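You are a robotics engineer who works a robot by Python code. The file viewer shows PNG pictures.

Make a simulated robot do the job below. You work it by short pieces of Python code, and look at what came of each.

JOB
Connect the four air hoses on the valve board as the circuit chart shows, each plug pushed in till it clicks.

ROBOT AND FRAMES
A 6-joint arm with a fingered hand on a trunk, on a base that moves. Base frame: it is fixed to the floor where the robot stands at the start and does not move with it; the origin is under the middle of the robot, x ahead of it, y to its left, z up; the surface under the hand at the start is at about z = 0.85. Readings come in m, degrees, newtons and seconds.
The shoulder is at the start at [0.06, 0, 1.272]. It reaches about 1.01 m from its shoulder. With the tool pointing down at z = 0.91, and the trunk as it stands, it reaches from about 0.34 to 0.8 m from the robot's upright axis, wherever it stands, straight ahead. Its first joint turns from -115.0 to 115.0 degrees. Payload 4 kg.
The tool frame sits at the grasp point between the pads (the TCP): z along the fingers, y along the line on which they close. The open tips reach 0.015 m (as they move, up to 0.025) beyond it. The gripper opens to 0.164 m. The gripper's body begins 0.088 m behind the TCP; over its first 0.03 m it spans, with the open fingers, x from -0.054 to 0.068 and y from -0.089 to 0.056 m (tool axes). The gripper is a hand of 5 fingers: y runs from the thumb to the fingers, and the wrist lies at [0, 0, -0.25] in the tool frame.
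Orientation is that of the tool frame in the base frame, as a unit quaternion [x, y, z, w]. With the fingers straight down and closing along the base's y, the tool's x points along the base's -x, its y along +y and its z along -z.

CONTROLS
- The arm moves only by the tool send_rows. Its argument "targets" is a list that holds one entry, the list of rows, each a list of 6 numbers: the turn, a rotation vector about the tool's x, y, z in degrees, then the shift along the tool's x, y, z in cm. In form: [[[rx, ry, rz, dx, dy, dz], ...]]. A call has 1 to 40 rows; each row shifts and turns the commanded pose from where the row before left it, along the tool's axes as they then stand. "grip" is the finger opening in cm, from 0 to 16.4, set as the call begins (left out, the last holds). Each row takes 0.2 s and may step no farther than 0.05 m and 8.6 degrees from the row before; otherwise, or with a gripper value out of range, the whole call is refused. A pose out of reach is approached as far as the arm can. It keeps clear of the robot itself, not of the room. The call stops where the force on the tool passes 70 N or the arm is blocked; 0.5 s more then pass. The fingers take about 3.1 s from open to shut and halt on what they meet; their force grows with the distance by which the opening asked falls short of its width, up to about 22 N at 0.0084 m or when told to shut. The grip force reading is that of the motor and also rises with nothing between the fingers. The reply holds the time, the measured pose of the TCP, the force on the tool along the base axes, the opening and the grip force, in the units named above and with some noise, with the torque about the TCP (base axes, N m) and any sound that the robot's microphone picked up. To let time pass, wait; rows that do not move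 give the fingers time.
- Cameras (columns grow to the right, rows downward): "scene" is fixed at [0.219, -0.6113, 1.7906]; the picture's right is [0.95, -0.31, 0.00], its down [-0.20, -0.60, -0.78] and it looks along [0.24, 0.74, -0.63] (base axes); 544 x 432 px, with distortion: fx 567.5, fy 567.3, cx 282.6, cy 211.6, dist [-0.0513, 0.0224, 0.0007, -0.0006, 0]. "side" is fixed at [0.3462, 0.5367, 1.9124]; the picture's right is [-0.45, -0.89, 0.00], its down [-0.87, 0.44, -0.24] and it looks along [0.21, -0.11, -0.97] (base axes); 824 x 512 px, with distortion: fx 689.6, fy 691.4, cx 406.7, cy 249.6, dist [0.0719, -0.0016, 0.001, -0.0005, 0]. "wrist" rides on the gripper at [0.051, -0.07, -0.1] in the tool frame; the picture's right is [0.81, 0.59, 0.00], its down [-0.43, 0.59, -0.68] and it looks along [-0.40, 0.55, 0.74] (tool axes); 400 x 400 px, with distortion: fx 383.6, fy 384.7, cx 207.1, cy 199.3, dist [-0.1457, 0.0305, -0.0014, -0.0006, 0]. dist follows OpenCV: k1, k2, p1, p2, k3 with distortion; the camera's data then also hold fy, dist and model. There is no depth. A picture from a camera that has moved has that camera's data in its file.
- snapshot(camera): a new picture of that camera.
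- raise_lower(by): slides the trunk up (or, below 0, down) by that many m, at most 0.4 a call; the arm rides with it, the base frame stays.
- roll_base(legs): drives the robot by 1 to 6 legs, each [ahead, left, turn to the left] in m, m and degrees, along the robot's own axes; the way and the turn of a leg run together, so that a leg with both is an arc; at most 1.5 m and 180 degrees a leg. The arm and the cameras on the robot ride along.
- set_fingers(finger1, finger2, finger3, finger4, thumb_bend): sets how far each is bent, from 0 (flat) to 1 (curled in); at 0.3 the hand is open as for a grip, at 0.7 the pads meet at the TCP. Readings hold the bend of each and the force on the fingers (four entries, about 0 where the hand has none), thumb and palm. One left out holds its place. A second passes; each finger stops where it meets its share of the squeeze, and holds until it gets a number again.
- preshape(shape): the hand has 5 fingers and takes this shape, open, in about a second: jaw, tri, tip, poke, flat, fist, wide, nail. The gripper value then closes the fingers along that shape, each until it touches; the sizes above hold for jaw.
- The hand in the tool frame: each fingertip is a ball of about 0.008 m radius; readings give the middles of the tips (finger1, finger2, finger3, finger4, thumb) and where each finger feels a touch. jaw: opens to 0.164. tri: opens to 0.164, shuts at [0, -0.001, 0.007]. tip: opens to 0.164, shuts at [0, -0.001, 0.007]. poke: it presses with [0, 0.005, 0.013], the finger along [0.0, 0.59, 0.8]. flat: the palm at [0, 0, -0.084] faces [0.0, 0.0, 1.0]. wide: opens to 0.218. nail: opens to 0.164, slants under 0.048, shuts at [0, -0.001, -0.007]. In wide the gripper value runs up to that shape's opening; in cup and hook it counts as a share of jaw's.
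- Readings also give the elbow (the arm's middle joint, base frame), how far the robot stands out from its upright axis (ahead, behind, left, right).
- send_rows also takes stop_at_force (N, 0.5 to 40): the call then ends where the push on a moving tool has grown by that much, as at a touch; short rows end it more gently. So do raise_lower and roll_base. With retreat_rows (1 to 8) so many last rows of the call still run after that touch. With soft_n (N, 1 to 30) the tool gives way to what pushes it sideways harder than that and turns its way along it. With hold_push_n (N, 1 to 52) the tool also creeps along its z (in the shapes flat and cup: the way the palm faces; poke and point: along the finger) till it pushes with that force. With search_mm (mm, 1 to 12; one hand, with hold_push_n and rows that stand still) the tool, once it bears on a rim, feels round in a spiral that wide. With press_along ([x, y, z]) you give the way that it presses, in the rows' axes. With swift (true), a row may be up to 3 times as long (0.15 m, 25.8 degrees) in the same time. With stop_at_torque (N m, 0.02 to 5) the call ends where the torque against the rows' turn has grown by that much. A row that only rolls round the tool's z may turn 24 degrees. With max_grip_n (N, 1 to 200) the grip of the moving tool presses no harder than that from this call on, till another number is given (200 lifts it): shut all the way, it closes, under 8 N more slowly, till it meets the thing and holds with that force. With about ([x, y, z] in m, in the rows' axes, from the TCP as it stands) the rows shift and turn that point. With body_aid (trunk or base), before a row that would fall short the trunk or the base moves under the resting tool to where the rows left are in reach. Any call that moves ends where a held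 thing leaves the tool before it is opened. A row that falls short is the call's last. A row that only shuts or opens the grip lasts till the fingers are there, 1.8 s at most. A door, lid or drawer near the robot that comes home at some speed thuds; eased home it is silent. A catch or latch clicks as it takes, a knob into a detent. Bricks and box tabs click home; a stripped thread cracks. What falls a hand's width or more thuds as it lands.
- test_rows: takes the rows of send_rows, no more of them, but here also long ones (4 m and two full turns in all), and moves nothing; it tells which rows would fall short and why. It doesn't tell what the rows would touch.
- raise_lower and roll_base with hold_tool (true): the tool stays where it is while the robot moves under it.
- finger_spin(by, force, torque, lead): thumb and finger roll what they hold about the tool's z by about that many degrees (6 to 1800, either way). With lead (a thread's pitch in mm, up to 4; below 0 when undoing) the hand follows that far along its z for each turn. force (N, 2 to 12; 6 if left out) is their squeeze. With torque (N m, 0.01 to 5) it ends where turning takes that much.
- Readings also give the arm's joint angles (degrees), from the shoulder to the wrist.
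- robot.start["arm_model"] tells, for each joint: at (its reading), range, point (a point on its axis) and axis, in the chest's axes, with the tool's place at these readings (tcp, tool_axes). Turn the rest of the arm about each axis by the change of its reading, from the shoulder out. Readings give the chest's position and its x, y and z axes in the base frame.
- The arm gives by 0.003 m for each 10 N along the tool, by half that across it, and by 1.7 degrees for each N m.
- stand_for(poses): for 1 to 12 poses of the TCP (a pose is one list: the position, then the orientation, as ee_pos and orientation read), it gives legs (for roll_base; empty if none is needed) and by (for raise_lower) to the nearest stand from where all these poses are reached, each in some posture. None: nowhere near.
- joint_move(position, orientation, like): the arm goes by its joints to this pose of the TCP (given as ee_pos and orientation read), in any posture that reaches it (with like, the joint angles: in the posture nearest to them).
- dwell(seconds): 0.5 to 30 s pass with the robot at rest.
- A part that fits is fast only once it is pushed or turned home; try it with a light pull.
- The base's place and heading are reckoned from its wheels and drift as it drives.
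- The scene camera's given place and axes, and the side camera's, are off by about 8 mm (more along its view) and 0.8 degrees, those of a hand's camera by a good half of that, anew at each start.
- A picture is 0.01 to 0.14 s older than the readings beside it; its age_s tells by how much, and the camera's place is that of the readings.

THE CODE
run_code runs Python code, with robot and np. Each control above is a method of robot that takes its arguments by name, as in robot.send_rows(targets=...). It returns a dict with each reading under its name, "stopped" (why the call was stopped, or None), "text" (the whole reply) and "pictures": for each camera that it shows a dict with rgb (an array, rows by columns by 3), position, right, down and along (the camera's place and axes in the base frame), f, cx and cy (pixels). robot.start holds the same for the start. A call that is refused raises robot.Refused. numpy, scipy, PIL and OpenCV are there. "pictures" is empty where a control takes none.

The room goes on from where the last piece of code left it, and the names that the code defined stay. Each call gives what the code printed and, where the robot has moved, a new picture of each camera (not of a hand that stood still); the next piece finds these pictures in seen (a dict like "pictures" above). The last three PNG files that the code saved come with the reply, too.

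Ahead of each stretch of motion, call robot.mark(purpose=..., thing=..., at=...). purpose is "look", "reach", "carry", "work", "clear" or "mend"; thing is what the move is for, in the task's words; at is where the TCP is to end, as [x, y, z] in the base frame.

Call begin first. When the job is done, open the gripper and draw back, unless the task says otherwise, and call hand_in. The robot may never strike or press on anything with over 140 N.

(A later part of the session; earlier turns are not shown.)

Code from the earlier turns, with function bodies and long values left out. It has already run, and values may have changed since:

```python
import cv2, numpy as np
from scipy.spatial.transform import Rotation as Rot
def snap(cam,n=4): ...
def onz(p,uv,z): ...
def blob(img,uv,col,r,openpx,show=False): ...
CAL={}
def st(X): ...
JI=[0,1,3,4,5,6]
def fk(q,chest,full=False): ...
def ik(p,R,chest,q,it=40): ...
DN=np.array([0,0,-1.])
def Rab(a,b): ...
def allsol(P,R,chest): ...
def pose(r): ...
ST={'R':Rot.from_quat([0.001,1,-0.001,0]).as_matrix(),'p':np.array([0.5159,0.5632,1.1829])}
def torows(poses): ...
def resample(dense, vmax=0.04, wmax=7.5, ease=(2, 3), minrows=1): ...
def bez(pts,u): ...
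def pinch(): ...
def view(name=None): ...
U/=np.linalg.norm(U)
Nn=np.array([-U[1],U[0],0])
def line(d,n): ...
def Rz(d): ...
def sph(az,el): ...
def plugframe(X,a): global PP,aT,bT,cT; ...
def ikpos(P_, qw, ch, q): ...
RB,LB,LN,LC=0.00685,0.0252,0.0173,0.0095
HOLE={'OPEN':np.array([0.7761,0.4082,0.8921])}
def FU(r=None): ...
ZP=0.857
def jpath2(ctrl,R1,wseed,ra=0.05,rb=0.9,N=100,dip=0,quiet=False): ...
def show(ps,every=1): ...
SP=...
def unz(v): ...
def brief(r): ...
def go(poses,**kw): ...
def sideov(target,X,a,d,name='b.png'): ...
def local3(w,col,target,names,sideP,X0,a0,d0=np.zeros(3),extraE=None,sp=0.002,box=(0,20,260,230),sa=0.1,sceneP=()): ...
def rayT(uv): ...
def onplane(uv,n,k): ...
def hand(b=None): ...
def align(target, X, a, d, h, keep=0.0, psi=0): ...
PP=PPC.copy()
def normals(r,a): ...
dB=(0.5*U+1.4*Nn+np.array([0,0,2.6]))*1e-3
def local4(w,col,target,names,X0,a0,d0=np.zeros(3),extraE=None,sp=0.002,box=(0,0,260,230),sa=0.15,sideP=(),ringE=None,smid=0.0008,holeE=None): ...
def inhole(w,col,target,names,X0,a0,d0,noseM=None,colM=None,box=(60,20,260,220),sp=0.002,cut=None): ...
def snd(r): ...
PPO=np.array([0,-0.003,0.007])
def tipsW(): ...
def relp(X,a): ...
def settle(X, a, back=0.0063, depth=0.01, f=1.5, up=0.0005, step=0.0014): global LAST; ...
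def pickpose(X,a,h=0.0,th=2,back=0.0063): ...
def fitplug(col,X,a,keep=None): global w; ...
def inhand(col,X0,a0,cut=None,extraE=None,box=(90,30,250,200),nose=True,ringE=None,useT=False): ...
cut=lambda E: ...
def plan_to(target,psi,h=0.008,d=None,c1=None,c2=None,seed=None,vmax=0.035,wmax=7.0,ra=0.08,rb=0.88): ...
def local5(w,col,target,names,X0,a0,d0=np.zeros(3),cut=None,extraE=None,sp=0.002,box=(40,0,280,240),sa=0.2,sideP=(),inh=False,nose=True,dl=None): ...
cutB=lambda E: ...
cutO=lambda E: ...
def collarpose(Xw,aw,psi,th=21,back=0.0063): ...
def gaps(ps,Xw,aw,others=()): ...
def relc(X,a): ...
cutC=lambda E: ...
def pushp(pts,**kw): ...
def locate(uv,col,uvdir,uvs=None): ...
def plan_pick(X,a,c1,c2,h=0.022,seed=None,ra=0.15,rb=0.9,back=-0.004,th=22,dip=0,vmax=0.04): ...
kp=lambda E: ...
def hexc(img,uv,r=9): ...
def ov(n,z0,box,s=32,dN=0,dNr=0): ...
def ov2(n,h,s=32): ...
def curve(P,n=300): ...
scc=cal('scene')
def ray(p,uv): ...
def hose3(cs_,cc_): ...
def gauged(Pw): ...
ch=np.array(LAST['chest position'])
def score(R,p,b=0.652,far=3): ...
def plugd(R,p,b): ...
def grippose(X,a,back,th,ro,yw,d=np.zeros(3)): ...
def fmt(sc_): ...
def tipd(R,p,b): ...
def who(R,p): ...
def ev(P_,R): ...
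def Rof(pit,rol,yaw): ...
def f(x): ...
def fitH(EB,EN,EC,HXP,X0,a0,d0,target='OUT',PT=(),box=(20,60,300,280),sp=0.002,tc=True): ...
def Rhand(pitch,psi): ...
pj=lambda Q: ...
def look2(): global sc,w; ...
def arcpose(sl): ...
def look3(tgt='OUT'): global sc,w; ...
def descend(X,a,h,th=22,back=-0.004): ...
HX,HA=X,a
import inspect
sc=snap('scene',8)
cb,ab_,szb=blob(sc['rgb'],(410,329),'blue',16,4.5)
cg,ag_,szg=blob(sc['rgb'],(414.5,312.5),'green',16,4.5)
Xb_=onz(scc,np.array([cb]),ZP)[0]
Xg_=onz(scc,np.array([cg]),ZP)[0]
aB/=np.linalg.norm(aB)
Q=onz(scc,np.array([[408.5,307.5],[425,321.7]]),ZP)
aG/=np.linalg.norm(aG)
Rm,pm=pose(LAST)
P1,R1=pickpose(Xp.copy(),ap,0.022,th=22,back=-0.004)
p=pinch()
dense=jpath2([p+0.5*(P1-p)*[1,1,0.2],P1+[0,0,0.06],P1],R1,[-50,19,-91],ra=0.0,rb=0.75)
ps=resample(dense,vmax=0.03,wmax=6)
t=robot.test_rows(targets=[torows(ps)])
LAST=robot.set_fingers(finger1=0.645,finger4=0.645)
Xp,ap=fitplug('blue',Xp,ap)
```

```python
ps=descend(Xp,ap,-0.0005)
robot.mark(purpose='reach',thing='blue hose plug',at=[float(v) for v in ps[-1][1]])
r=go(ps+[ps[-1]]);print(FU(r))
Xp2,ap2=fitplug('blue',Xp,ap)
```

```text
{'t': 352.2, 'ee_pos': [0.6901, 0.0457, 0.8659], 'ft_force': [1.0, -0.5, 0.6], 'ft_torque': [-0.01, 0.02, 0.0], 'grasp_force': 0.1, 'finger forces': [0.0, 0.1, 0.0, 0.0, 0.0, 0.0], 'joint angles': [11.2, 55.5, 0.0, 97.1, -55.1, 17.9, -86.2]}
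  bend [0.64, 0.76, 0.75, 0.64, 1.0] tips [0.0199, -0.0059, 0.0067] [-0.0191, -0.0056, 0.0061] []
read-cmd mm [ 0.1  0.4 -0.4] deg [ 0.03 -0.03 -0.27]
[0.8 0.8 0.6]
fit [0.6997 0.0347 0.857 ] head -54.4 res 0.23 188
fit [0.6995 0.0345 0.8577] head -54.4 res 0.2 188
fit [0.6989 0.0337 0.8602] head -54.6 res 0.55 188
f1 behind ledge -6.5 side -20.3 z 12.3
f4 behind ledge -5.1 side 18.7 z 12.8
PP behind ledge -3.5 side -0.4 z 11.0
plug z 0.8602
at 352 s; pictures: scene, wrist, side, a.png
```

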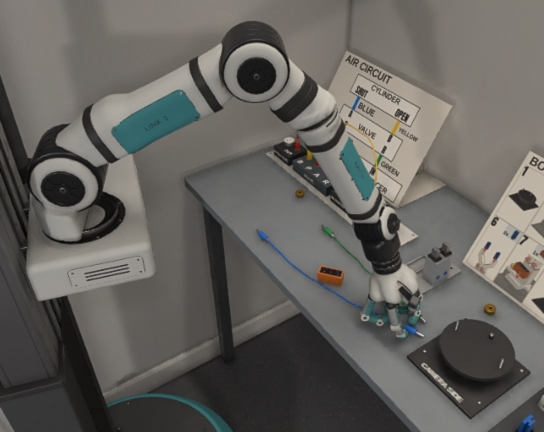

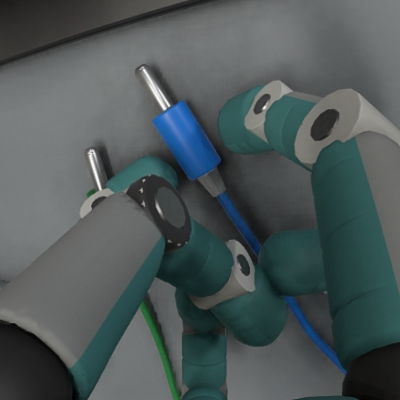

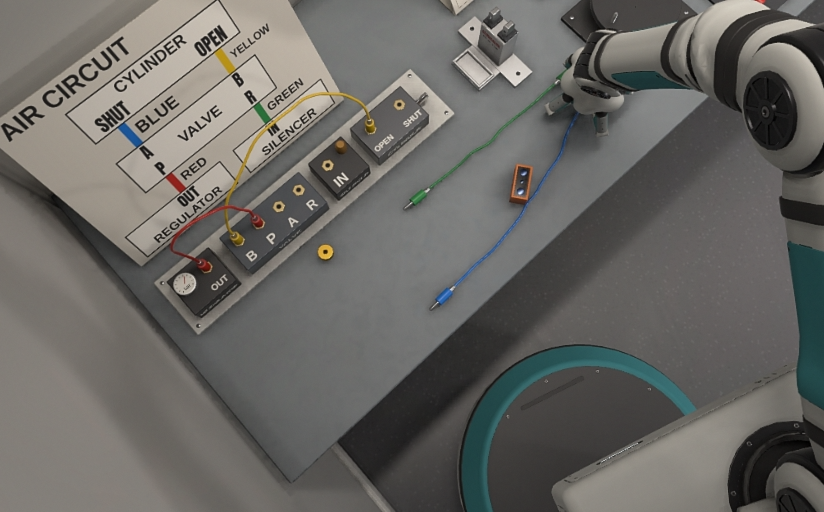

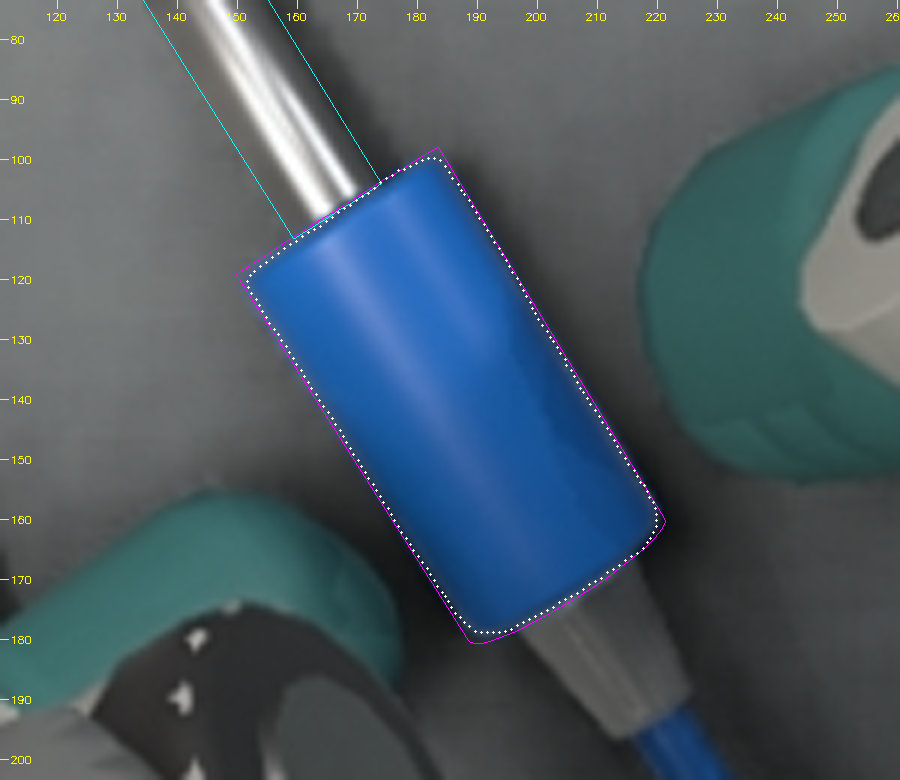

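```python
r=go(line([0,0,-0.0009],1),max_grip_n=9)
LAST=robot.set_fingers(finger1=0.72,finger4=0.72);brief(LAST);print(FU(LAST))
w=view();plugframe(PPO,sph(np.radians(-90),np.radians(22)))
X0=ST['R'].T@(Xp2-ST['p']);a0=ST['R'].T@ap2
HX,HA=inhand('blue',X0,a0,cutB,nose=False,useT=False)
```

```text
{'t': 352.5, 'ee_pos': [0.6901, 0.0457, 0.866], 'ft_force': [1.0, 0.7, -0.1], 'ft_torque': [-0.01, -0.01, -0.02], 'grasp_force': 0.1, 'finger forces': [0.1, 0.1, 0.0, 0.0, 0.0, 0.1], 'joint angles': [11.2, 55.5, 0.0, 97.1, -55.1, 18.0, -86.2]}
  bend [0.64, 0.76, 0.75, 0.64, 1.0] tips [0.0199, -0.0059, 0.0067] [-0.0191, -0.0056, 0.0061] []
read-cmd mm [0.1 0.4 0.6] deg [-0.08 -0.06 -0.28]
{'t': 353.8, 'ee_pos': [0.6896, 0.0467, 0.866], 'ft_force': [0.1, -0.3, 1.3], 'mean force': [0.18, 0.05, 0.1], 'ft_torque': [-0.01, -0.03, -0.01], 'grasp_force': 1.2, 'finger forces': [1.3, 0.0, 0.0, 1.5, 0.0, 0.0], 'joint angles': [11.2, 55.4, 0.0, 97.2, -55.1, 18.0, -86.2]}
  bend [0.66, 0.76, 0.75, 0.67, 1.0] tips [0.0136, -0.0039, 0.0078] [-0.0133, -0.0034, 0.0083] [('touch', [[0.0073, -0.0044, 0.0094], None, None, [-0.0066, -0.0029, 0.0102], None])]
[0.  0.2 0.1]
X [ 0.0009 -0.0102  0.0125] az/el [-89.7  23.7] bias [0.32 0.3 ] res 0.31 tips behind ledge -4.8, axis outside 1.4
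at 354 s; pictures: scene, wrist, side, a.png
```

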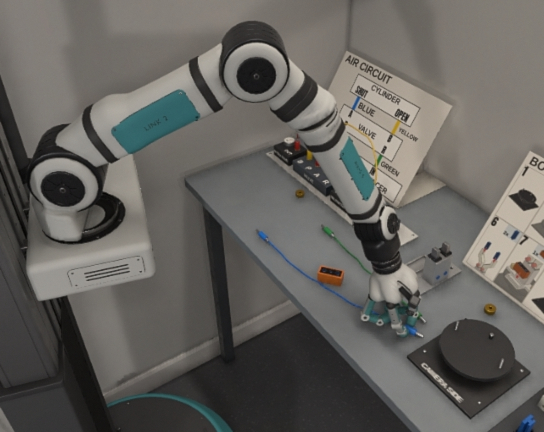

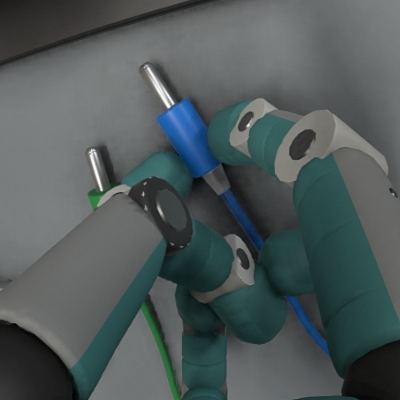

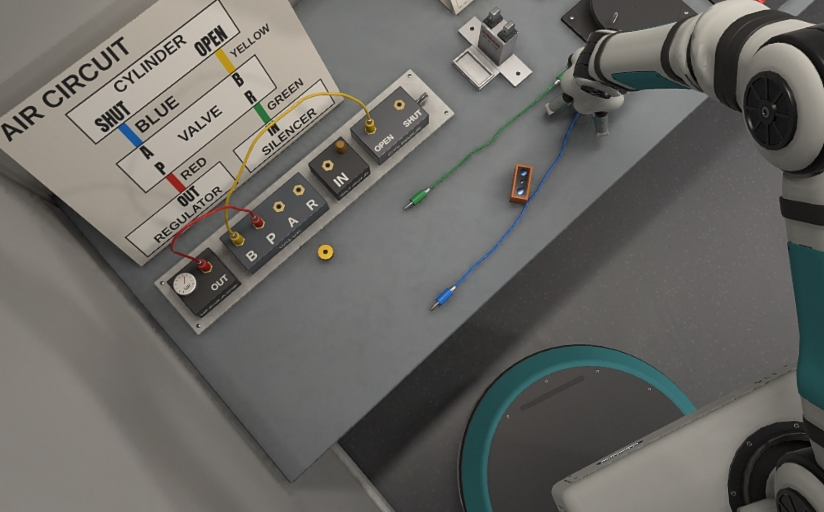

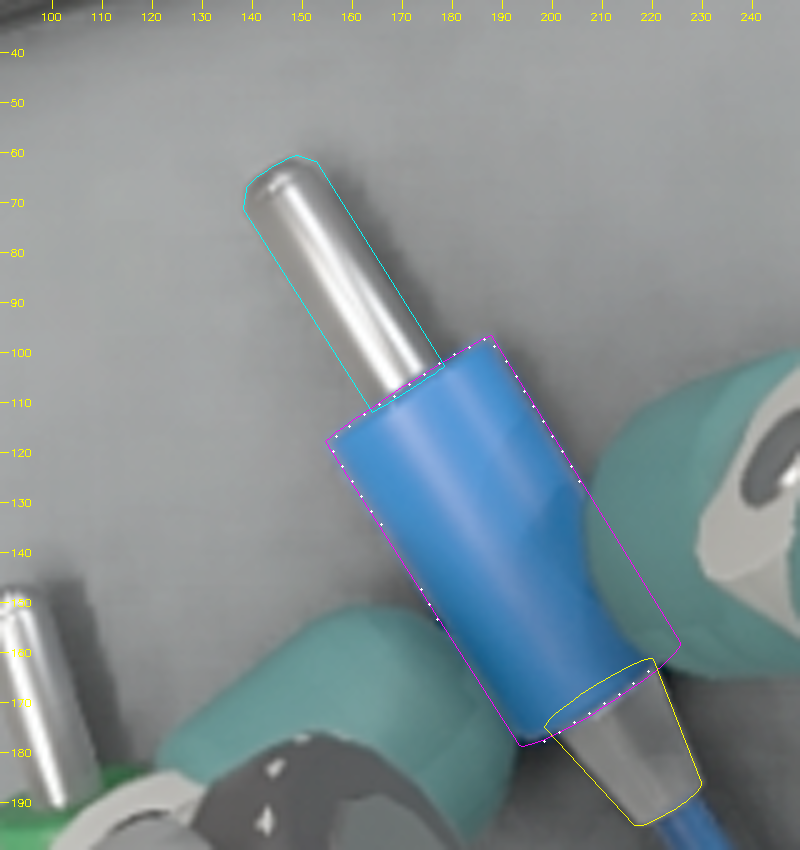

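```python
r=go(line([0,0,-0.0005],1),max_grip_n=10.5)
LAST=robot.set_fingers(finger1=0.76,finger4=0.76);brief(LAST);print(FU(LAST))
w=view()
HX,HA=inhand('blue',HX,HA,cutB,nose=False,useT=True);normals(LAST,HA)
```

```text
{'t': 354.5, 'ee_pos': [0.6895, 0.0465, 0.8662], 'ft_force': [-0.1, 0.6, 5.4], 'ft_torque': [-0.01, -0.01, -0.01], 'grasp_force': 4.7, 'finger forces': [5.5, 0.0, 0.0, 3.3, 0.0, 0.0], 'joint angles': [11.2, 55.5, 0.0, 97.1, -55.3, 18.0, -86.1]}
  bend [0.67, 0.76, 0.75, 0.67, 1.0] tips [0.0136, -0.0039, 0.0078] [-0.0121, -0.0043, 0.0087] [('touch', [[0.0098, -0.002, 0.0131], None, None, [-0.007, -0.0031, 0.0101], None])]
read-cmd mm [-0.5  1.2  1.3] deg [-0.26 -0.24 -0.27]
{'t': 355.5, 'ee_pos': [0.6911, 0.0472, 0.8655], 'ft_force': [0.1, 1.2, 2.7], 'mean force': [0.51, 0.71, 3.6], 'ft_torque': [-0.05, 0.0, 0.01], 'grasp_force': 2.4, 'finger forces': [2.9, 0.0, 0.0, 2.2, 0.0, 0.1], 'joint angles': [11.2, 55.5, 0.0, 97.1, -55.3, 18.0, -86.0]}
  bend [0.65, 0.76, 0.75, 0.69, 1.0] tips [0.0159, -0.0052, 0.0083] [-0.0104, -0.0032, 0.0071] [('touch', [[0.0127, -0.0023, 0.0133], None, None, [-0.0042, -0.0029, 0.0087], None])]
[-0.5  0.7  3.6]
X [ 0.0026 -0.0099  0.0123] az/el [-94.   23.2] bias [0.25 0.3 ] res 0.4 tips behind ledge -5.5, axis outside 2.0
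  f1 force 2.9 touch-tip (a,b,c) mm [-0.5  5.6  3.4]
  f4 force 2.2 touch-tip (a,b,c) mm [-0.   1.8 -6.2]
at 356 s; pictures: scene, wrist, side, a.png
```

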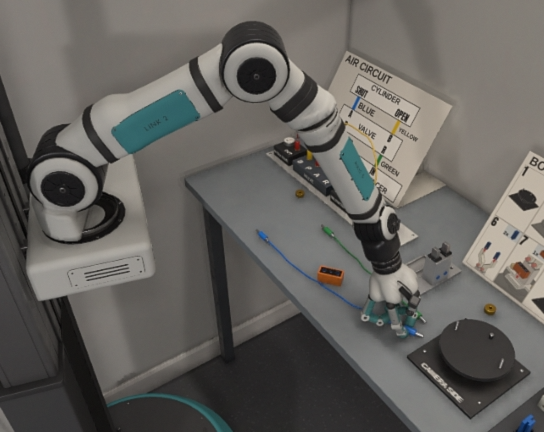

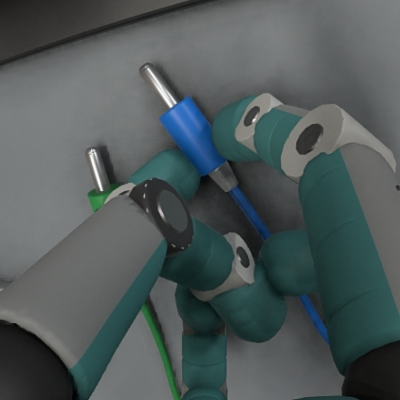

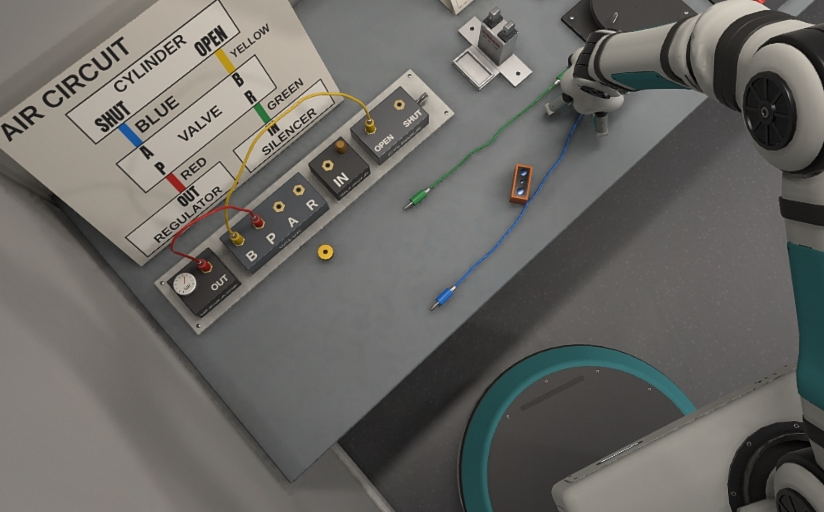

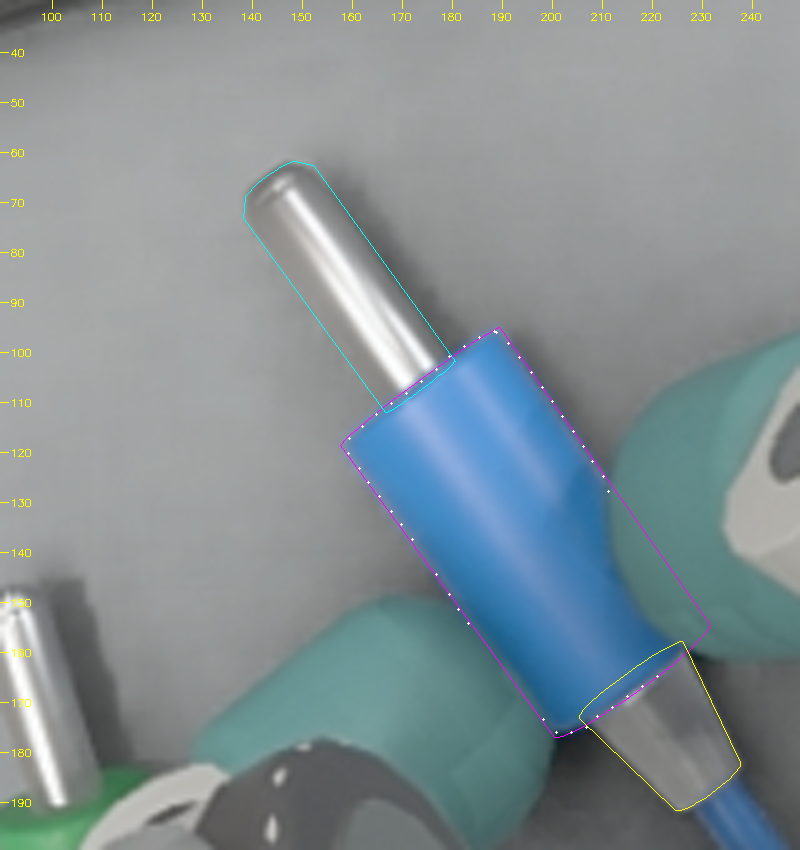

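```python
ps=[(ST['R'],ST['p']+[0,0,h]) for h in (0.003,0.008,0.015,0.022)]
robot.mark(purpose='carry',thing='blue hose plug',at=[float(v) for v in ps[-1][1]])
r=go(ps);w=view()
HX,HA=inhand('blue',HX,HA,cutB,nose=False,useT=True);normals(LAST,HA)
```

```text
{'t': 356.7, 'ee_pos': [0.6899, 0.0467, 0.8871], 'ft_force': [-0.5, -0.7, -0.4], 'ft_torque': [0.02, 0.02, -0.01], 'grasp_force': 1.1, 'finger forces': [0.9, 0.1, 0.0, 0.9, 0.1, 0.0], 'joint angles': [11.2, 52.6, 0.0, 98.5, -51.5, 18.8, -90.0]}
  bend [0.65, 0.76, 0.75, 0.69, 1.0] tips [0.0183, -0.0041, 0.0068] [-0.0087, -0.004, 0.0071] [('touch', [[0.0112, -0.003, 0.0093], None, None, [-0.0027, -0.004, 0.0093], None])]
read-cmd mm [-0.1  1.4  0.2] deg [-0.12  0.06 -0.19]
X [ 0.0047 -0.01    0.0115] az/el [-90.1  21. ] bias [0.56 0.3 ] res 0.26 tips behind ledge -5.4, axis outside 2.1
  f1 force 0.9 touch-tip (a,b,c) mm [-0.1  2.7  7.1]
  f4 force 0.9 touch-tip (a,b,c) mm [ 0.8  2.1 -6. ]
at 357 s; pictures: scene, wrist, side, a.png
```

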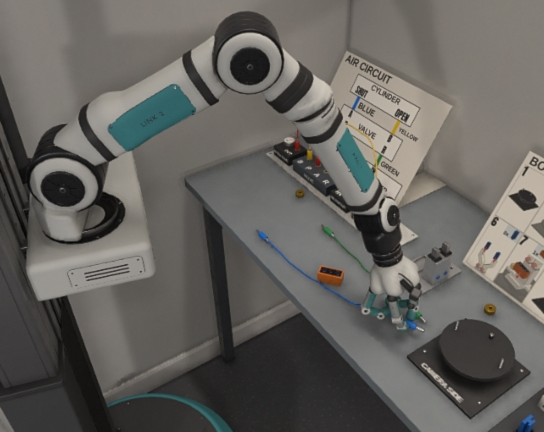

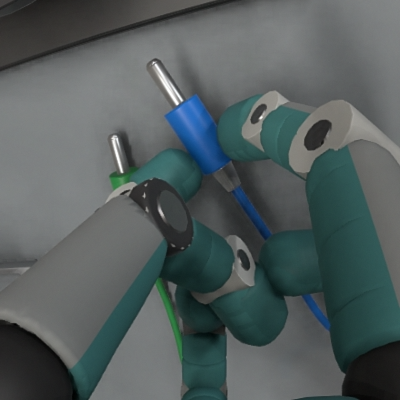

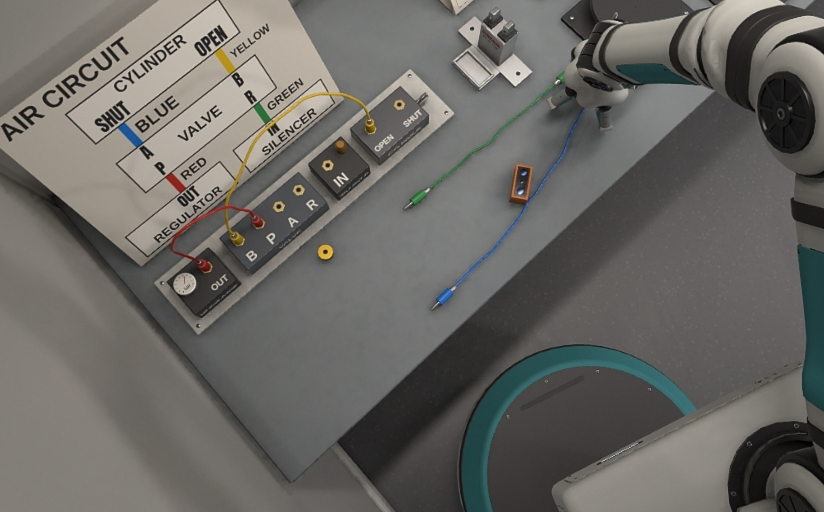

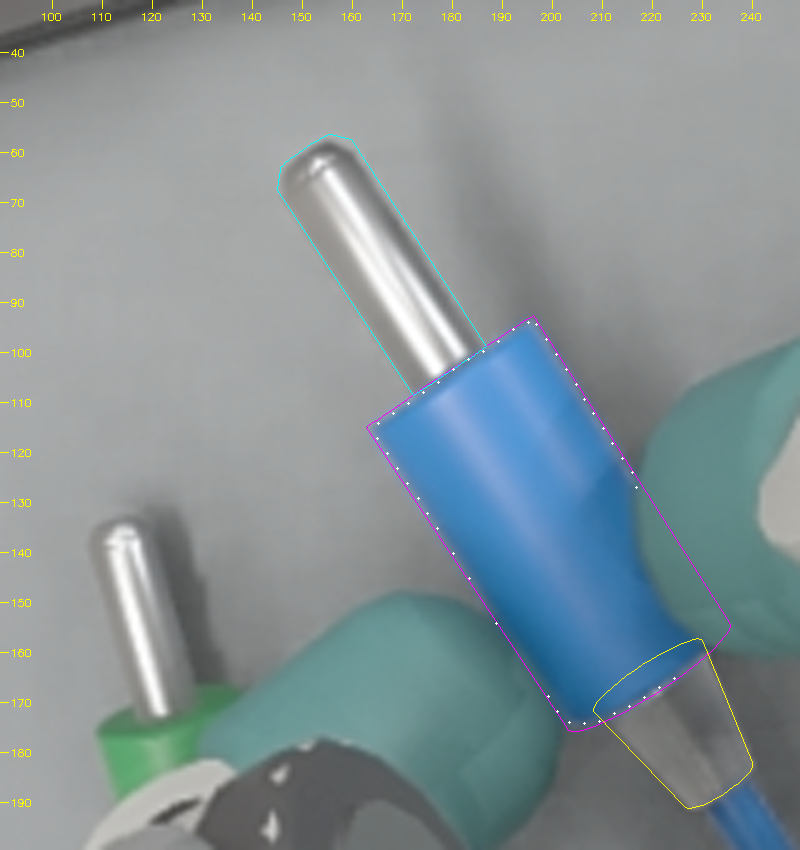

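```python
LAST=robot.set_fingers(finger1=0.76);brief(LAST);w=view()
HX,HA=inhand('blue',HX-[0.002,0,0],HA,cutB,nose=False,useT=True);normals(LAST,HA)
```

```text
{'t': 357.5, 'ee_pos': [0.6902, 0.0466, 0.887], 'ft_force': [0.3, -0.7, -0.5], 'mean force': [-0.07, -0.29, -0.08], 'ft_torque': [0.0, -0.02, 0.0], 'grasp_force': 2.7, 'finger forces': [2.7, 0.0, 0.1, 2.7, 0.0, 0.0], 'joint angles': [11.2, 52.6, 0.0, 98.5, -51.5, 18.8, -90.0]}
  bend [0.66, 0.76, 0.75, 0.7, 1.0] tips [0.0163, -0.0041, 0.0074] [-0.0086, -0.0033, 0.0058] [('touch', [[0.0102, -0.0033, 0.009], None, None, [-0.0025, -0.0028, 0.0077], None])]
X [ 0.0038 -0.0097  0.0111] az/el [-92.8  20.5] bias [0.57 0.3 ] res 0.29 tips behind ledge -5.4, axis outside 2.1
  f1 force 2.7 touch-tip (a,b,c) mm [0.1 1.7 6.1]
  f4 force 2.7 touch-tip (a,b,c) mm [-0.1  2.1 -6.1]
at 358 s; pictures: scene, wrist, side, a.png
```

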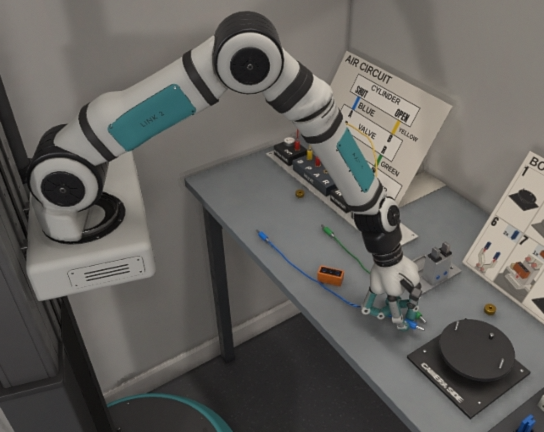

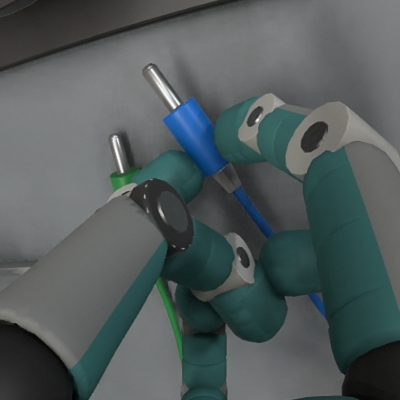

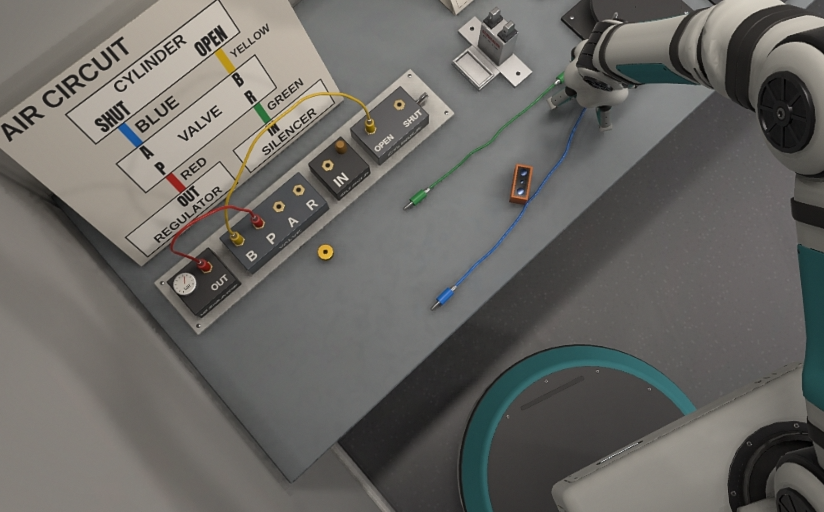

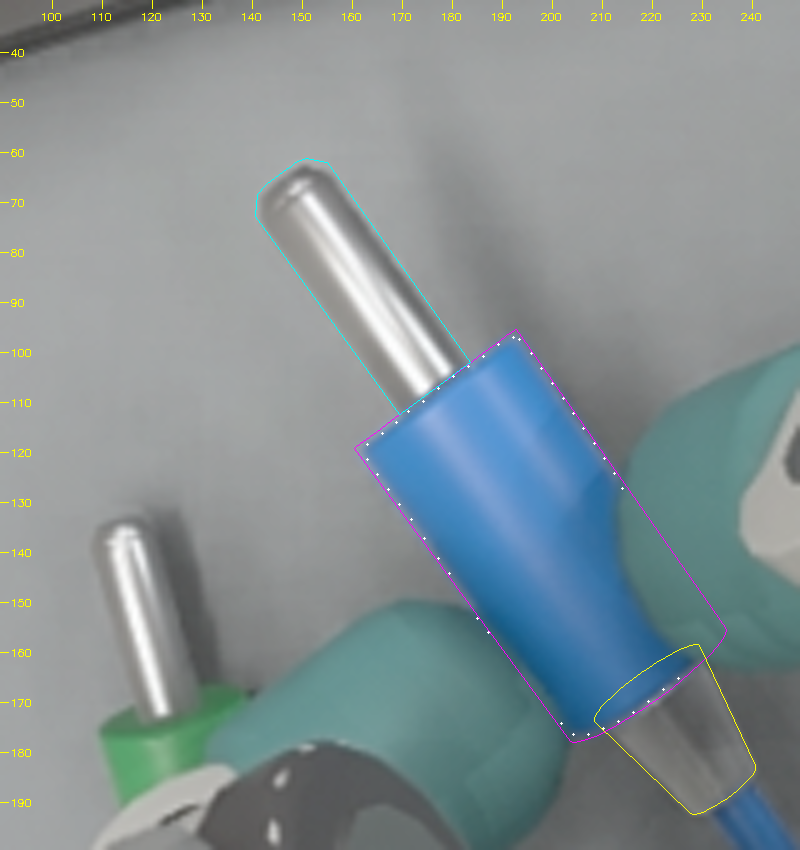

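```python
def Wp(s,t,z): 
    P=CAL['X']['OUT']+s*U+t*Nn;P=P.copy();P[2]=z;return P
def jpath3(ctrl,R1,wctrl,wseed,N=140,ra=0.0,rb=0.9):
    ch=np.array(LAST['chest position']);q0,e=ik(ST['p'],ST['R'],ch,np.array(LAST['joint angles'])[JI])
    q1,e=ik(ctrl[-1]-R1@PP,R1,ch,np.r_[-20,58,95,wseed]);assert e<1e-3
    out=[];q=q0
    for u in np.linspace(0,1,N):
        k=np.clip((u-ra)/(rb-ra),0,1);P_=bez([pinch()]+ctrl,u)
        wq=bez([q0[3:]]+[np.array(c,float) for c in wctrl]+[q1[3:]],k)
        q=ikpos(P_,wq,ch,q);p,R=fk(q,ch);out.append((R,p))
    d0=Rot.from_matrix(ST['R']@out[0][0].T).as_rotvec();d1=Rot.from_matrix(R1@out[-1][0].T).as_rotvec();res=[]
    for u,(R,p) in zip(np.linspace(0,1,N),out):
        R2=Rot.from_rotvec(d0*(1-u)+d1*u).as_matrix()@R;res.append((R2,p+R@PP-R2@PP))
    L=sum(Rot.from_matrix(a[0].T@b[0]).magnitude() for a,b in zip(res[:-1],res[1:]))
    print('q0',q0.round(),'q1',q1.round(),'turn',np.degrees(L).round(),'direct',np.degrees(Rot.from_matrix(ST['R'].T@R1).magnitude()).round())
    return res
def tst(ps):
    t=robot.test_rows(targets=[torows(ps)]);s=t['text'].split('\n');print([x for x in s if not x.startswith('fingertips at')][:3]);return 'every row is in reach' in t['text']
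Xl,al=locate((443,296),'blue',np.array([-13,13.]))
plugframe(HX+HA*(LB/2+LN),HA);R1=Rab(DN,Rz(8)@Nn);tg=HOLE['SHUT']+dB+[0,0,0.010]
print(st(pinch()),pinch()[2])
dense=jpath3([Wp(.665,-.18,0.99),Wp(.53,-.17,1.05),Wp(.39,-.04,1.02),tg],R1,[(-15,8,-118),(-5,-45,-105),(-20,-58,-25)],[-25,-52,10],ra=0.03,rb=0.88)
ps=resample(dense,vmax=0.03,wmax=6.5);show(ps);tst(ps)
print('dist to bluL',[round(float(np.linalg.norm(p_+R_@(HX-HA*0.025)-(Xl-al*0.025))),3) for R_,p_ in ps[::2]])
print('cam z',[round(float((p_+R_@CAL['Cm'])[2]),3) for R_,p_ in ps[::2]])
```

```text
[443.7 295.5] [ 9.2 17.2] s,t [ 0.2386 -0.2694] dir U,N [-1.   -0.03]
[[ 0.6953 -0.1722]] 0.8810662265272611
q0 [ 11.  53.  98. -51.  19. -91.] q1 [ -2.  60. 105. -25. -56.   9.] turn 148.0 direct 130.0
0 [ 0.692 -0.173] 0.89 a [0.92 0.39 0.03] z [ 0.35  0.14 -0.93] 0.035 [ 11.  52.  99. -51.  19. -91.]
1 [ 0.685 -0.174] 0.908 a [0.93 0.38 0.01] z [ 0.32  0.17 -0.93] 0.052 [ 12.  48. 102. -46.  17. -95.]
2 [ 0.672 -0.174] 0.929 a [ 0.94  0.35 -0.01] z [ 0.27  0.24 -0.93] 0.072 [ 12.  44. 106. -38.  12. -99.]
3 [ 0.659 -0.173] 0.946 a [ 0.95  0.32 -0.02] z [ 0.24  0.32 -0.91] 0.089 [  13.   40.  111.  -32.    6. -102.]
4 [ 0.644 -0.17 ] 0.96 a [ 0.96  0.28 -0.02] z [ 0.23  0.4  -0.89] 0.102 [  13.   37.  115.  -29.    1. -100.]
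5 [ 0.629 -0.167] 0.972 a [ 0.97  0.25 -0.03] z [ 0.22  0.48 -0.85] 0.113 [  12.   35.  118.  -23.   -5. -101.]
6 [ 0.613 -0.163] 0.982 a [ 0.98  0.2  -0.04] z [ 0.21  0.54 -0.81] 0.122 [ 11.  34. 122. -20. -11. -99.]
7 [ 0.597 -0.158] 0.99 a [ 0.98  0.16 -0.07] z [ 0.2   0.6  -0.77] 0.13 [ 10.  32. 124. -18. -17. -96.]
8 [ 0.582 -0.153] 0.996 a [ 0.99  0.12 -0.11] z [ 0.19  0.66 -0.73] 0.135 [  9.  32. 126. -17. -22. -91.]
9 [ 0.566 -0.146] 1.001 a [ 0.98  0.09 -0.16] z [ 0.18  0.71 -0.68] 0.139 [  8.  32. 128. -16. -27. -86.]
10 [ 0.551 -0.14 ] 1.005 a [ 0.97  0.06 -0.22] z [ 0.17  0.75 -0.64] 0.143 [  7.  32. 129. -15. -31. -81.]
11 [ 0.537 -0.133] 1.007 a [ 0.95  0.04 -0.3 ] z [ 0.15  0.78 -0.6 ] 0.146 [  5.  32. 129. -15. -35. -75.]
12 [ 0.523 -0.126] 1.008 a [ 0.93  0.02 -0.37] z [ 0.13  0.81 -0.57] 0.149 [  4.  33. 130. -15. -39. -69.]
13 [ 0.51  -0.118] 1.009 a [ 0.89  0.01 -0.45] z [ 0.11  0.84 -0.53] 0.147 [  4.  34. 130. -16. -42. -63.]
14 [ 0.498 -0.11 ] 1.008 a [ 0.85  0.01 -0.53] z [ 0.09  0.86 -0.5 ] 0.141 [  3.  35. 129. -16. -45. -56.]
15 [ 0.486 -0.102] 1.007 a [ 0.79  0.01 -0.61] z [ 0.07  0.88 -0.47] 0.134 [  2.  36. 129. -17. -47. -50.]
16 [ 0.474 -0.094] 1.005 a [ 0.72  0.01 -0.69] z [ 0.05  0.89 -0.45] 0.129 [  1.  37. 128. -17. -49. -43.]
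17 [ 0.463 -0.086] 1.002 a [ 0.65  0.01 -0.76] z [ 0.03  0.91 -0.42] 0.124 [  1.  38. 127. -18. -51. -36.]
18 [ 0.453 -0.078] 0.998 a [ 0.57  0.02 -0.82] z [ 0.01  0.92 -0.4 ] 0.119 [  1.  40. 126. -19. -53. -29.]
19 [ 0.443 -0.069] 0.993 a [ 0.48  0.02 -0.88] z [-0.02  0.92 -0.38] 0.115 [  0.  41. 124. -20. -54. -23.]
20 [ 0.433 -0.06 ] 0.987 a [ 0.38  0.02 -0.93] z [-0.04  0.93 -0.37] 0.111 [ -0.  43. 123. -21. -55. -16.]
21 [ 0.424 -0.051] 0.98 a [ 0.28  0.02 -0.96] z [-0.06  0.93 -0.36] 0.107 [ -0.  45. 121. -22. -55.  -9.]
22 [ 0.415 -0.042] 0.971 a [ 0.17  0.02 -0.99] z [-0.08  0.93 -0.35] 0.103 [ -1.  47. 118. -23. -56.  -2.]
23 [ 0.407 -0.031] 0.961 a [ 0.06  0.01 -1.  ] z [-0.1   0.93 -0.35] 0.098 [ -1.  50. 116. -24. -56.   5.]
24 [ 0.398 -0.018] 0.943 a [ 0.  0. -1.] z [-0.12  0.93 -0.35] 0.083 [ -2.  53. 112. -25. -56.   9.]
25 [ 0.393 -0.007] 0.925 a [ 0.  0. -1.] z [-0.13  0.93 -0.35] 0.065 [ -2.  57. 108. -25. -56.   9.]
26 [ 0.392 -0.001] 0.911 a [ 0.  0. -1.] z [-0.13  0.93 -0.35] 0.052 [ -2.  59. 106. -25. -56.   9.]
27 [0.392 0.001] 0.905 a [ 0. -0. -1.] z [-0.13  0.93 -0.35] 0.045 [ -2.  60. 105. -25. -56.   9.]
['every row is in reach']
dist to bluL [0.387, 0.372, 0.354, 0.335, 0.32, 0.31, 0.305, 0.305, 0.306, 0.309, 0.313, 0.316, 0.318, 0.316]
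cam z [1.016, 1.046, 1.061, 1.063, 1.058, 1.047, 1.034, 1.022, 1.01, 1.0, 0.991, 0.981, 0.96, 0.929]
at 358 s; pictures: scene, wrist, side
```

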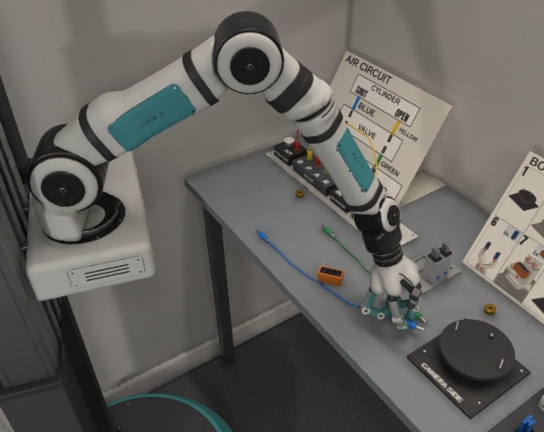

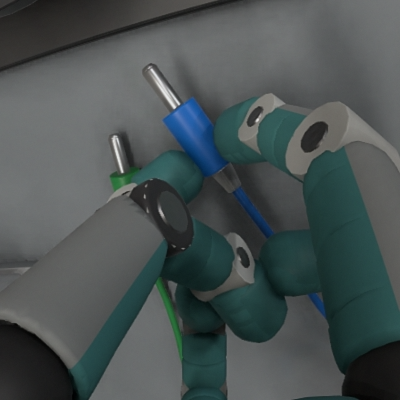

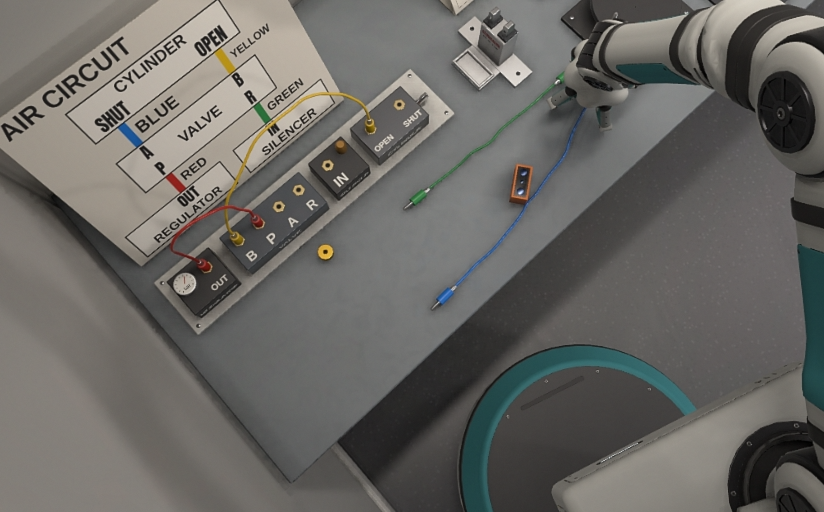

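```python
dense=jpath3([Wp(.69,-.175,1.02),Wp(.55,-.15,1.12),Wp(.39,-.03,1.04),tg],R1,[(-5,12,-130),(5,-40,-105),(-20,-58,-20)],[-25,-52,10],ra=0.03,rb=0.85)
ps=resample(dense,vmax=0.03,wmax=6.5);show(ps);tst(ps)
print('dist to bluL',[round(float(np.linalg.norm(p_+R_@(HX-HA*0.025)-(Xl-al*0.025))),3) for R_,p_ in ps[::2]])
```

```text
q0 [ 11.  53.  98. -51.  19. -91.] q1 [ -2.  60. 105. -25. -56.   9.] turn 152.0 direct 130.0
0 [ 0.695 -0.172] 0.891 a [0.92 0.39 0.03] z [ 0.35  0.14 -0.93] 0.035 [ 11.  52.  99. -51.  19. -91.]
1 [ 0.692 -0.172] 0.91 a [0.92 0.38 0.02] z [ 0.33  0.16 -0.93] 0.054 [ 12.  48. 101. -46.  18. -95.]
2 [ 0.684 -0.171] 0.937 a [0.94 0.35 0.  ] z [ 0.29  0.23 -0.93] 0.081 [  13.   44.  105.  -36.   14. -102.]
3 [ 0.674 -0.169] 0.959 a [ 0.95  0.31 -0.01] z [ 0.26  0.31 -0.92] 0.102 [  13.   40.  109.  -28.   10. -106.]
4 [ 0.663 -0.166] 0.978 a [ 0.96  0.26 -0.01] z [ 0.25  0.38 -0.89] 0.12 [  13.   36.  112.  -22.    4. -107.]
5 [ 0.651 -0.162] 0.994 a [ 0.98  0.22 -0.01] z [ 0.25  0.45 -0.86] 0.134 [  13.   34.  116.  -19.   -1. -105.]
6 [ 0.637 -0.158] 1.007 a [ 0.99  0.17 -0.02] z [ 0.25  0.52 -0.82] 0.147 [  12.   32.  119.  -15.   -6. -104.]
7 [ 0.624 -0.153] 1.018 a [ 0.99  0.12 -0.04] z [ 0.25  0.58 -0.77] 0.158 [  11.   30.  122.  -12.  -11. -101.]
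8 [ 0.609 -0.148] 1.027 a [ 0.99  0.07 -0.07] z [ 0.25  0.64 -0.73] 0.165 [ 10.  29. 124. -11. -17. -97.]
9 [ 0.595 -0.142] 1.034 a [ 0.99  0.03 -0.12] z [ 0.25  0.69 -0.68] 0.171 [  9.  28. 126. -10. -21. -92.]
10 [ 0.58  -0.136] 1.04 a [ 0.98 -0.   -0.18] z [ 0.24  0.73 -0.64] 0.176 [  7.  28. 127.  -9. -26. -86.]
11 [ 0.566 -0.129] 1.043 a [ 0.97 -0.03 -0.25] z [ 0.23  0.77 -0.6 ] 0.18 [  6.  28. 129.  -9. -30. -80.]
12 [ 0.552 -0.122] 1.046 a [ 0.95 -0.04 -0.32] z [ 0.21  0.8  -0.56] 0.184 [  5.  28. 129. -10. -34. -73.]
13 [ 0.539 -0.116] 1.047 a [ 0.91 -0.05 -0.41] z [ 0.19  0.83 -0.52] 0.184 [  4.  29. 130. -10. -38. -67.]
14 [ 0.526 -0.108] 1.047 a [ 0.87 -0.04 -0.49] z [ 0.17  0.86 -0.48] 0.177 [  3.  30. 130. -11. -41. -60.]
15 [ 0.513 -0.101] 1.046 a [ 0.82 -0.04 -0.57] z [ 0.15  0.88 -0.45] 0.17 [  3.  31. 130. -12. -44. -53.]
16 [ 0.501 -0.094] 1.043 a [ 0.76 -0.02 -0.65] z [ 0.12  0.9  -0.43] 0.164 [  2.  32. 129. -13. -46. -46.]
17 [ 0.488 -0.087] 1.04 a [ 0.68 -0.01 -0.73] z [ 0.1   0.91 -0.4 ] 0.158 [  2.  33. 128. -15. -48. -39.]
18 [ 0.476 -0.079] 1.035 a [ 0.6   0.01 -0.8 ] z [ 0.07  0.92 -0.38] 0.152 [  1.  35. 128. -16. -50. -32.]
19 [ 0.465 -0.071] 1.03 a [ 0.51  0.02 -0.86] z [ 0.04  0.93 -0.36] 0.147 [  1.  36. 126. -18. -52. -25.]
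20 [ 0.453 -0.063] 1.023 a [ 0.41  0.03 -0.91] z [ 0.01  0.94 -0.35] 0.142 [  1.  38. 125. -19. -54. -18.]
21 [ 0.442 -0.055] 1.014 a [ 0.31  0.04 -0.95] z [-0.02  0.94 -0.34] 0.137 [  1.  40. 123. -21. -55. -11.]
22 [ 0.431 -0.046] 1.004 a [ 0.2   0.04 -0.98] z [-0.04  0.94 -0.33] 0.131 [  0.  43. 121. -22. -56.  -3.]
23 [ 0.419 -0.036] 0.991 a [ 0.09  0.03 -1.  ] z [-0.07  0.94 -0.33] 0.124 [  0.  45. 118. -24. -56.   4.]
24 [ 0.408 -0.024] 0.972 a [ 0.01  0.02 -1.  ] z [-0.1   0.94 -0.33] 0.11 [ -1.  49. 115. -25. -56.   9.]
25 [ 0.397 -0.012] 0.947 a [ 0.    0.01 -1.  ] z [-0.12  0.93 -0.34] 0.086 [ -2.  53. 111. -25. -56.   9.]
26 [ 0.393 -0.005] 0.926 a [ 0.    0.01 -1.  ] z [-0.13  0.93 -0.34] 0.066 [ -2.  57. 108. -25. -56.   9.]
27 [ 0.392 -0.   ] 0.912 a [ 0.  0. -1.] z [-0.13  0.93 -0.35] 0.052 [ -2.  59. 106. -25. -56.   9.]
28 [0.392 0.001] 0.905 a [ 0. -0. -1.] z [-0.13  0.93 -0.35] 0.045 [ -2.  60. 105. -25. -56.   9.]
['every row is in reach']
dist to bluL [0.389, 0.386, 0.378, 0.368, 0.359, 0.352, 0.348, 0.346, 0.344, 0.343, 0.341, 0.337, 0.33, 0.319, 0.316]
at 358 s; pictures: scene, wrist, side
```

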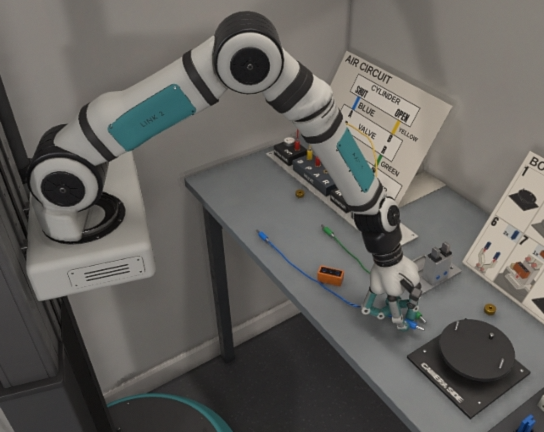

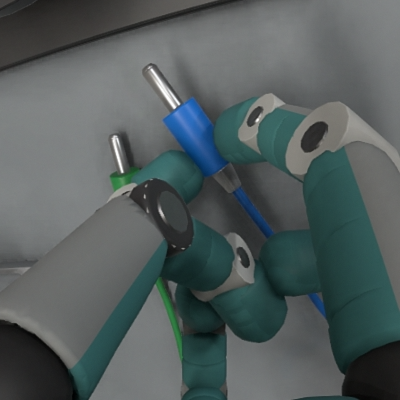

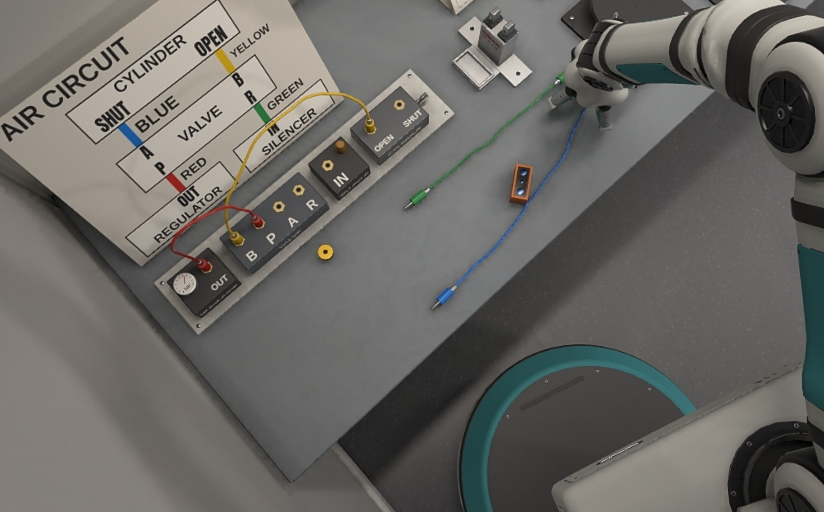

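```python
k=int(np.argmin([np.linalg.norm(p_-ps[12][1]) for R_,p_ in dense]));DENSE=dense;KK=k
ps1=resample(dense[:k+1],vmax=0.03,wmax=6.5)
if tst(ps1):
    robot.mark(purpose='carry',thing='blue hose plug',at=[float(v) for v in ps[-1][1]])
    r=go(ps1);print(r['stopped'],snd(r));normals(r,HA)
```

```text
['every row is in reach']
{'t': 361.4, 'ee_pos': [0.7086, 0.1978, 1.0657], 'ft_force': [0.3, 0.4, -0.1], 'ft_torque': [-0.04, 0.01, 0.0], 'grasp_force': 2.8, 'finger forces': [2.7, 0.0, 0.1, 2.5, 0.0, 0.0], 'joint angles': [4.9, 28.1, 0.0, 129.2, -9.5, -33.6, -73.5]}
  bend [0.65, 0.76, 0.75, 0.7, 1.0] tips [0.0163, -0.0041, 0.0074] [-0.0076, -0.0031, 0.0065] [('touch', [[0.0104, -0.0033, 0.0093], None, None, [-0.0017, -0.003, 0.0076], None])]
read-cmd mm [ 0.2  1.4 -0.9] deg [-0.31  0.31  0.06]
None []
  f1 force 2.7 touch-tip (a,b,c) mm [0.2 2.  5.9]
  f4 force 2.5 touch-tip (a,b,c) mm [ 0.   1.2 -5.9]
at 361 s; pictures: scene, wrist, side
```

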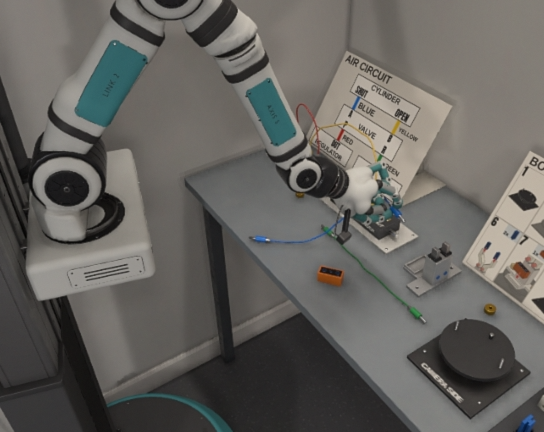

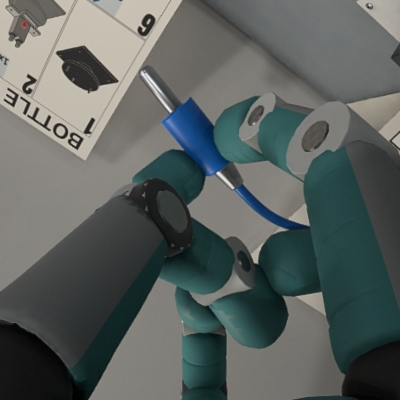

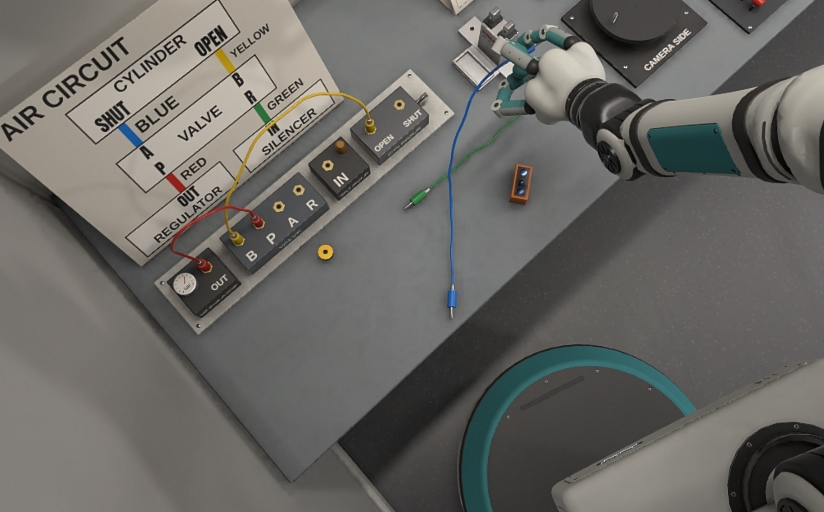

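```python
ps2=resample(DENSE[KK:],vmax=0.03,wmax=6.5)
if tst(ps2):
    r=go(ps2);print(r['stopped'],snd(r));normals(r,HA)
    w=view();sv=snap('side',8)
    print(SP)
    X,a,d,e=local5(w,'blue','SHUT',['SHUT'],HX,HA,dB,cutB,dl=-0.0,nose=False)
    sideov('SHUT',X,a,d)
```

```text
['every row is in reach']
{'t': 365.3, 'ee_pos': [0.7888, 0.3438, 0.9457], 'ft_force': [-0.3, -0.7, -0.4], 'ft_torque': [0.0, 0.02, 0.02], 'grasp_force': 2.4, 'finger forces': [2.7, 0.0, 0.0, 2.5, 0.0, 0.1], 'joint angles': [-2.4, 59.8, 0.0, 105.4, -25.3, -56.1, 9.5]}
  bend [0.65, 0.76, 0.75, 0.7, 1.0] tips [0.0163, -0.0041, 0.0074] [-0.0076, -0.0031, 0.0065] [('touch', [[0.0091, -0.0031, 0.0087], None, None, [-0.0026, -0.004, 0.0072], None])]
read-cmd mm [-1.4  1.4 -1.6] deg [0.02 0.04 0.07]
None []
  f1 force 2.7 touch-tip (a,b,c) mm [-0.2  1.4  7.2]
  f4 force 2.5 touch-tip (a,b,c) mm [ 0.9  0.4 -5. ]
{'OUT': (206, 267), 'B': (237.9, 239.9), 'P': (258.5, 223.1), 'A': (278.4, 206.2), 'R': (298.3, 189.7), 'IN': (327.3, 165), 'OPEN': (370, 128.7), 'SHUT': (398.9, 104.3)}
X [ 0.0033 -0.0093  0.0116] az/el [-94.7  17.3] shift [3.2 1.4 3.3] bias [ 1.35  0.3  -0.13] res 0.39 tips behind ledge -5.7 outside 2.7
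  hole - tip [ 1.1  0.9 -9.5] sd [0.6 2.  0.4] nose dir U,N deg [ 2.3 -2.9] sd el 1.3
at 365 s; pictures: scene, wrist, side, a.png, b.png
```

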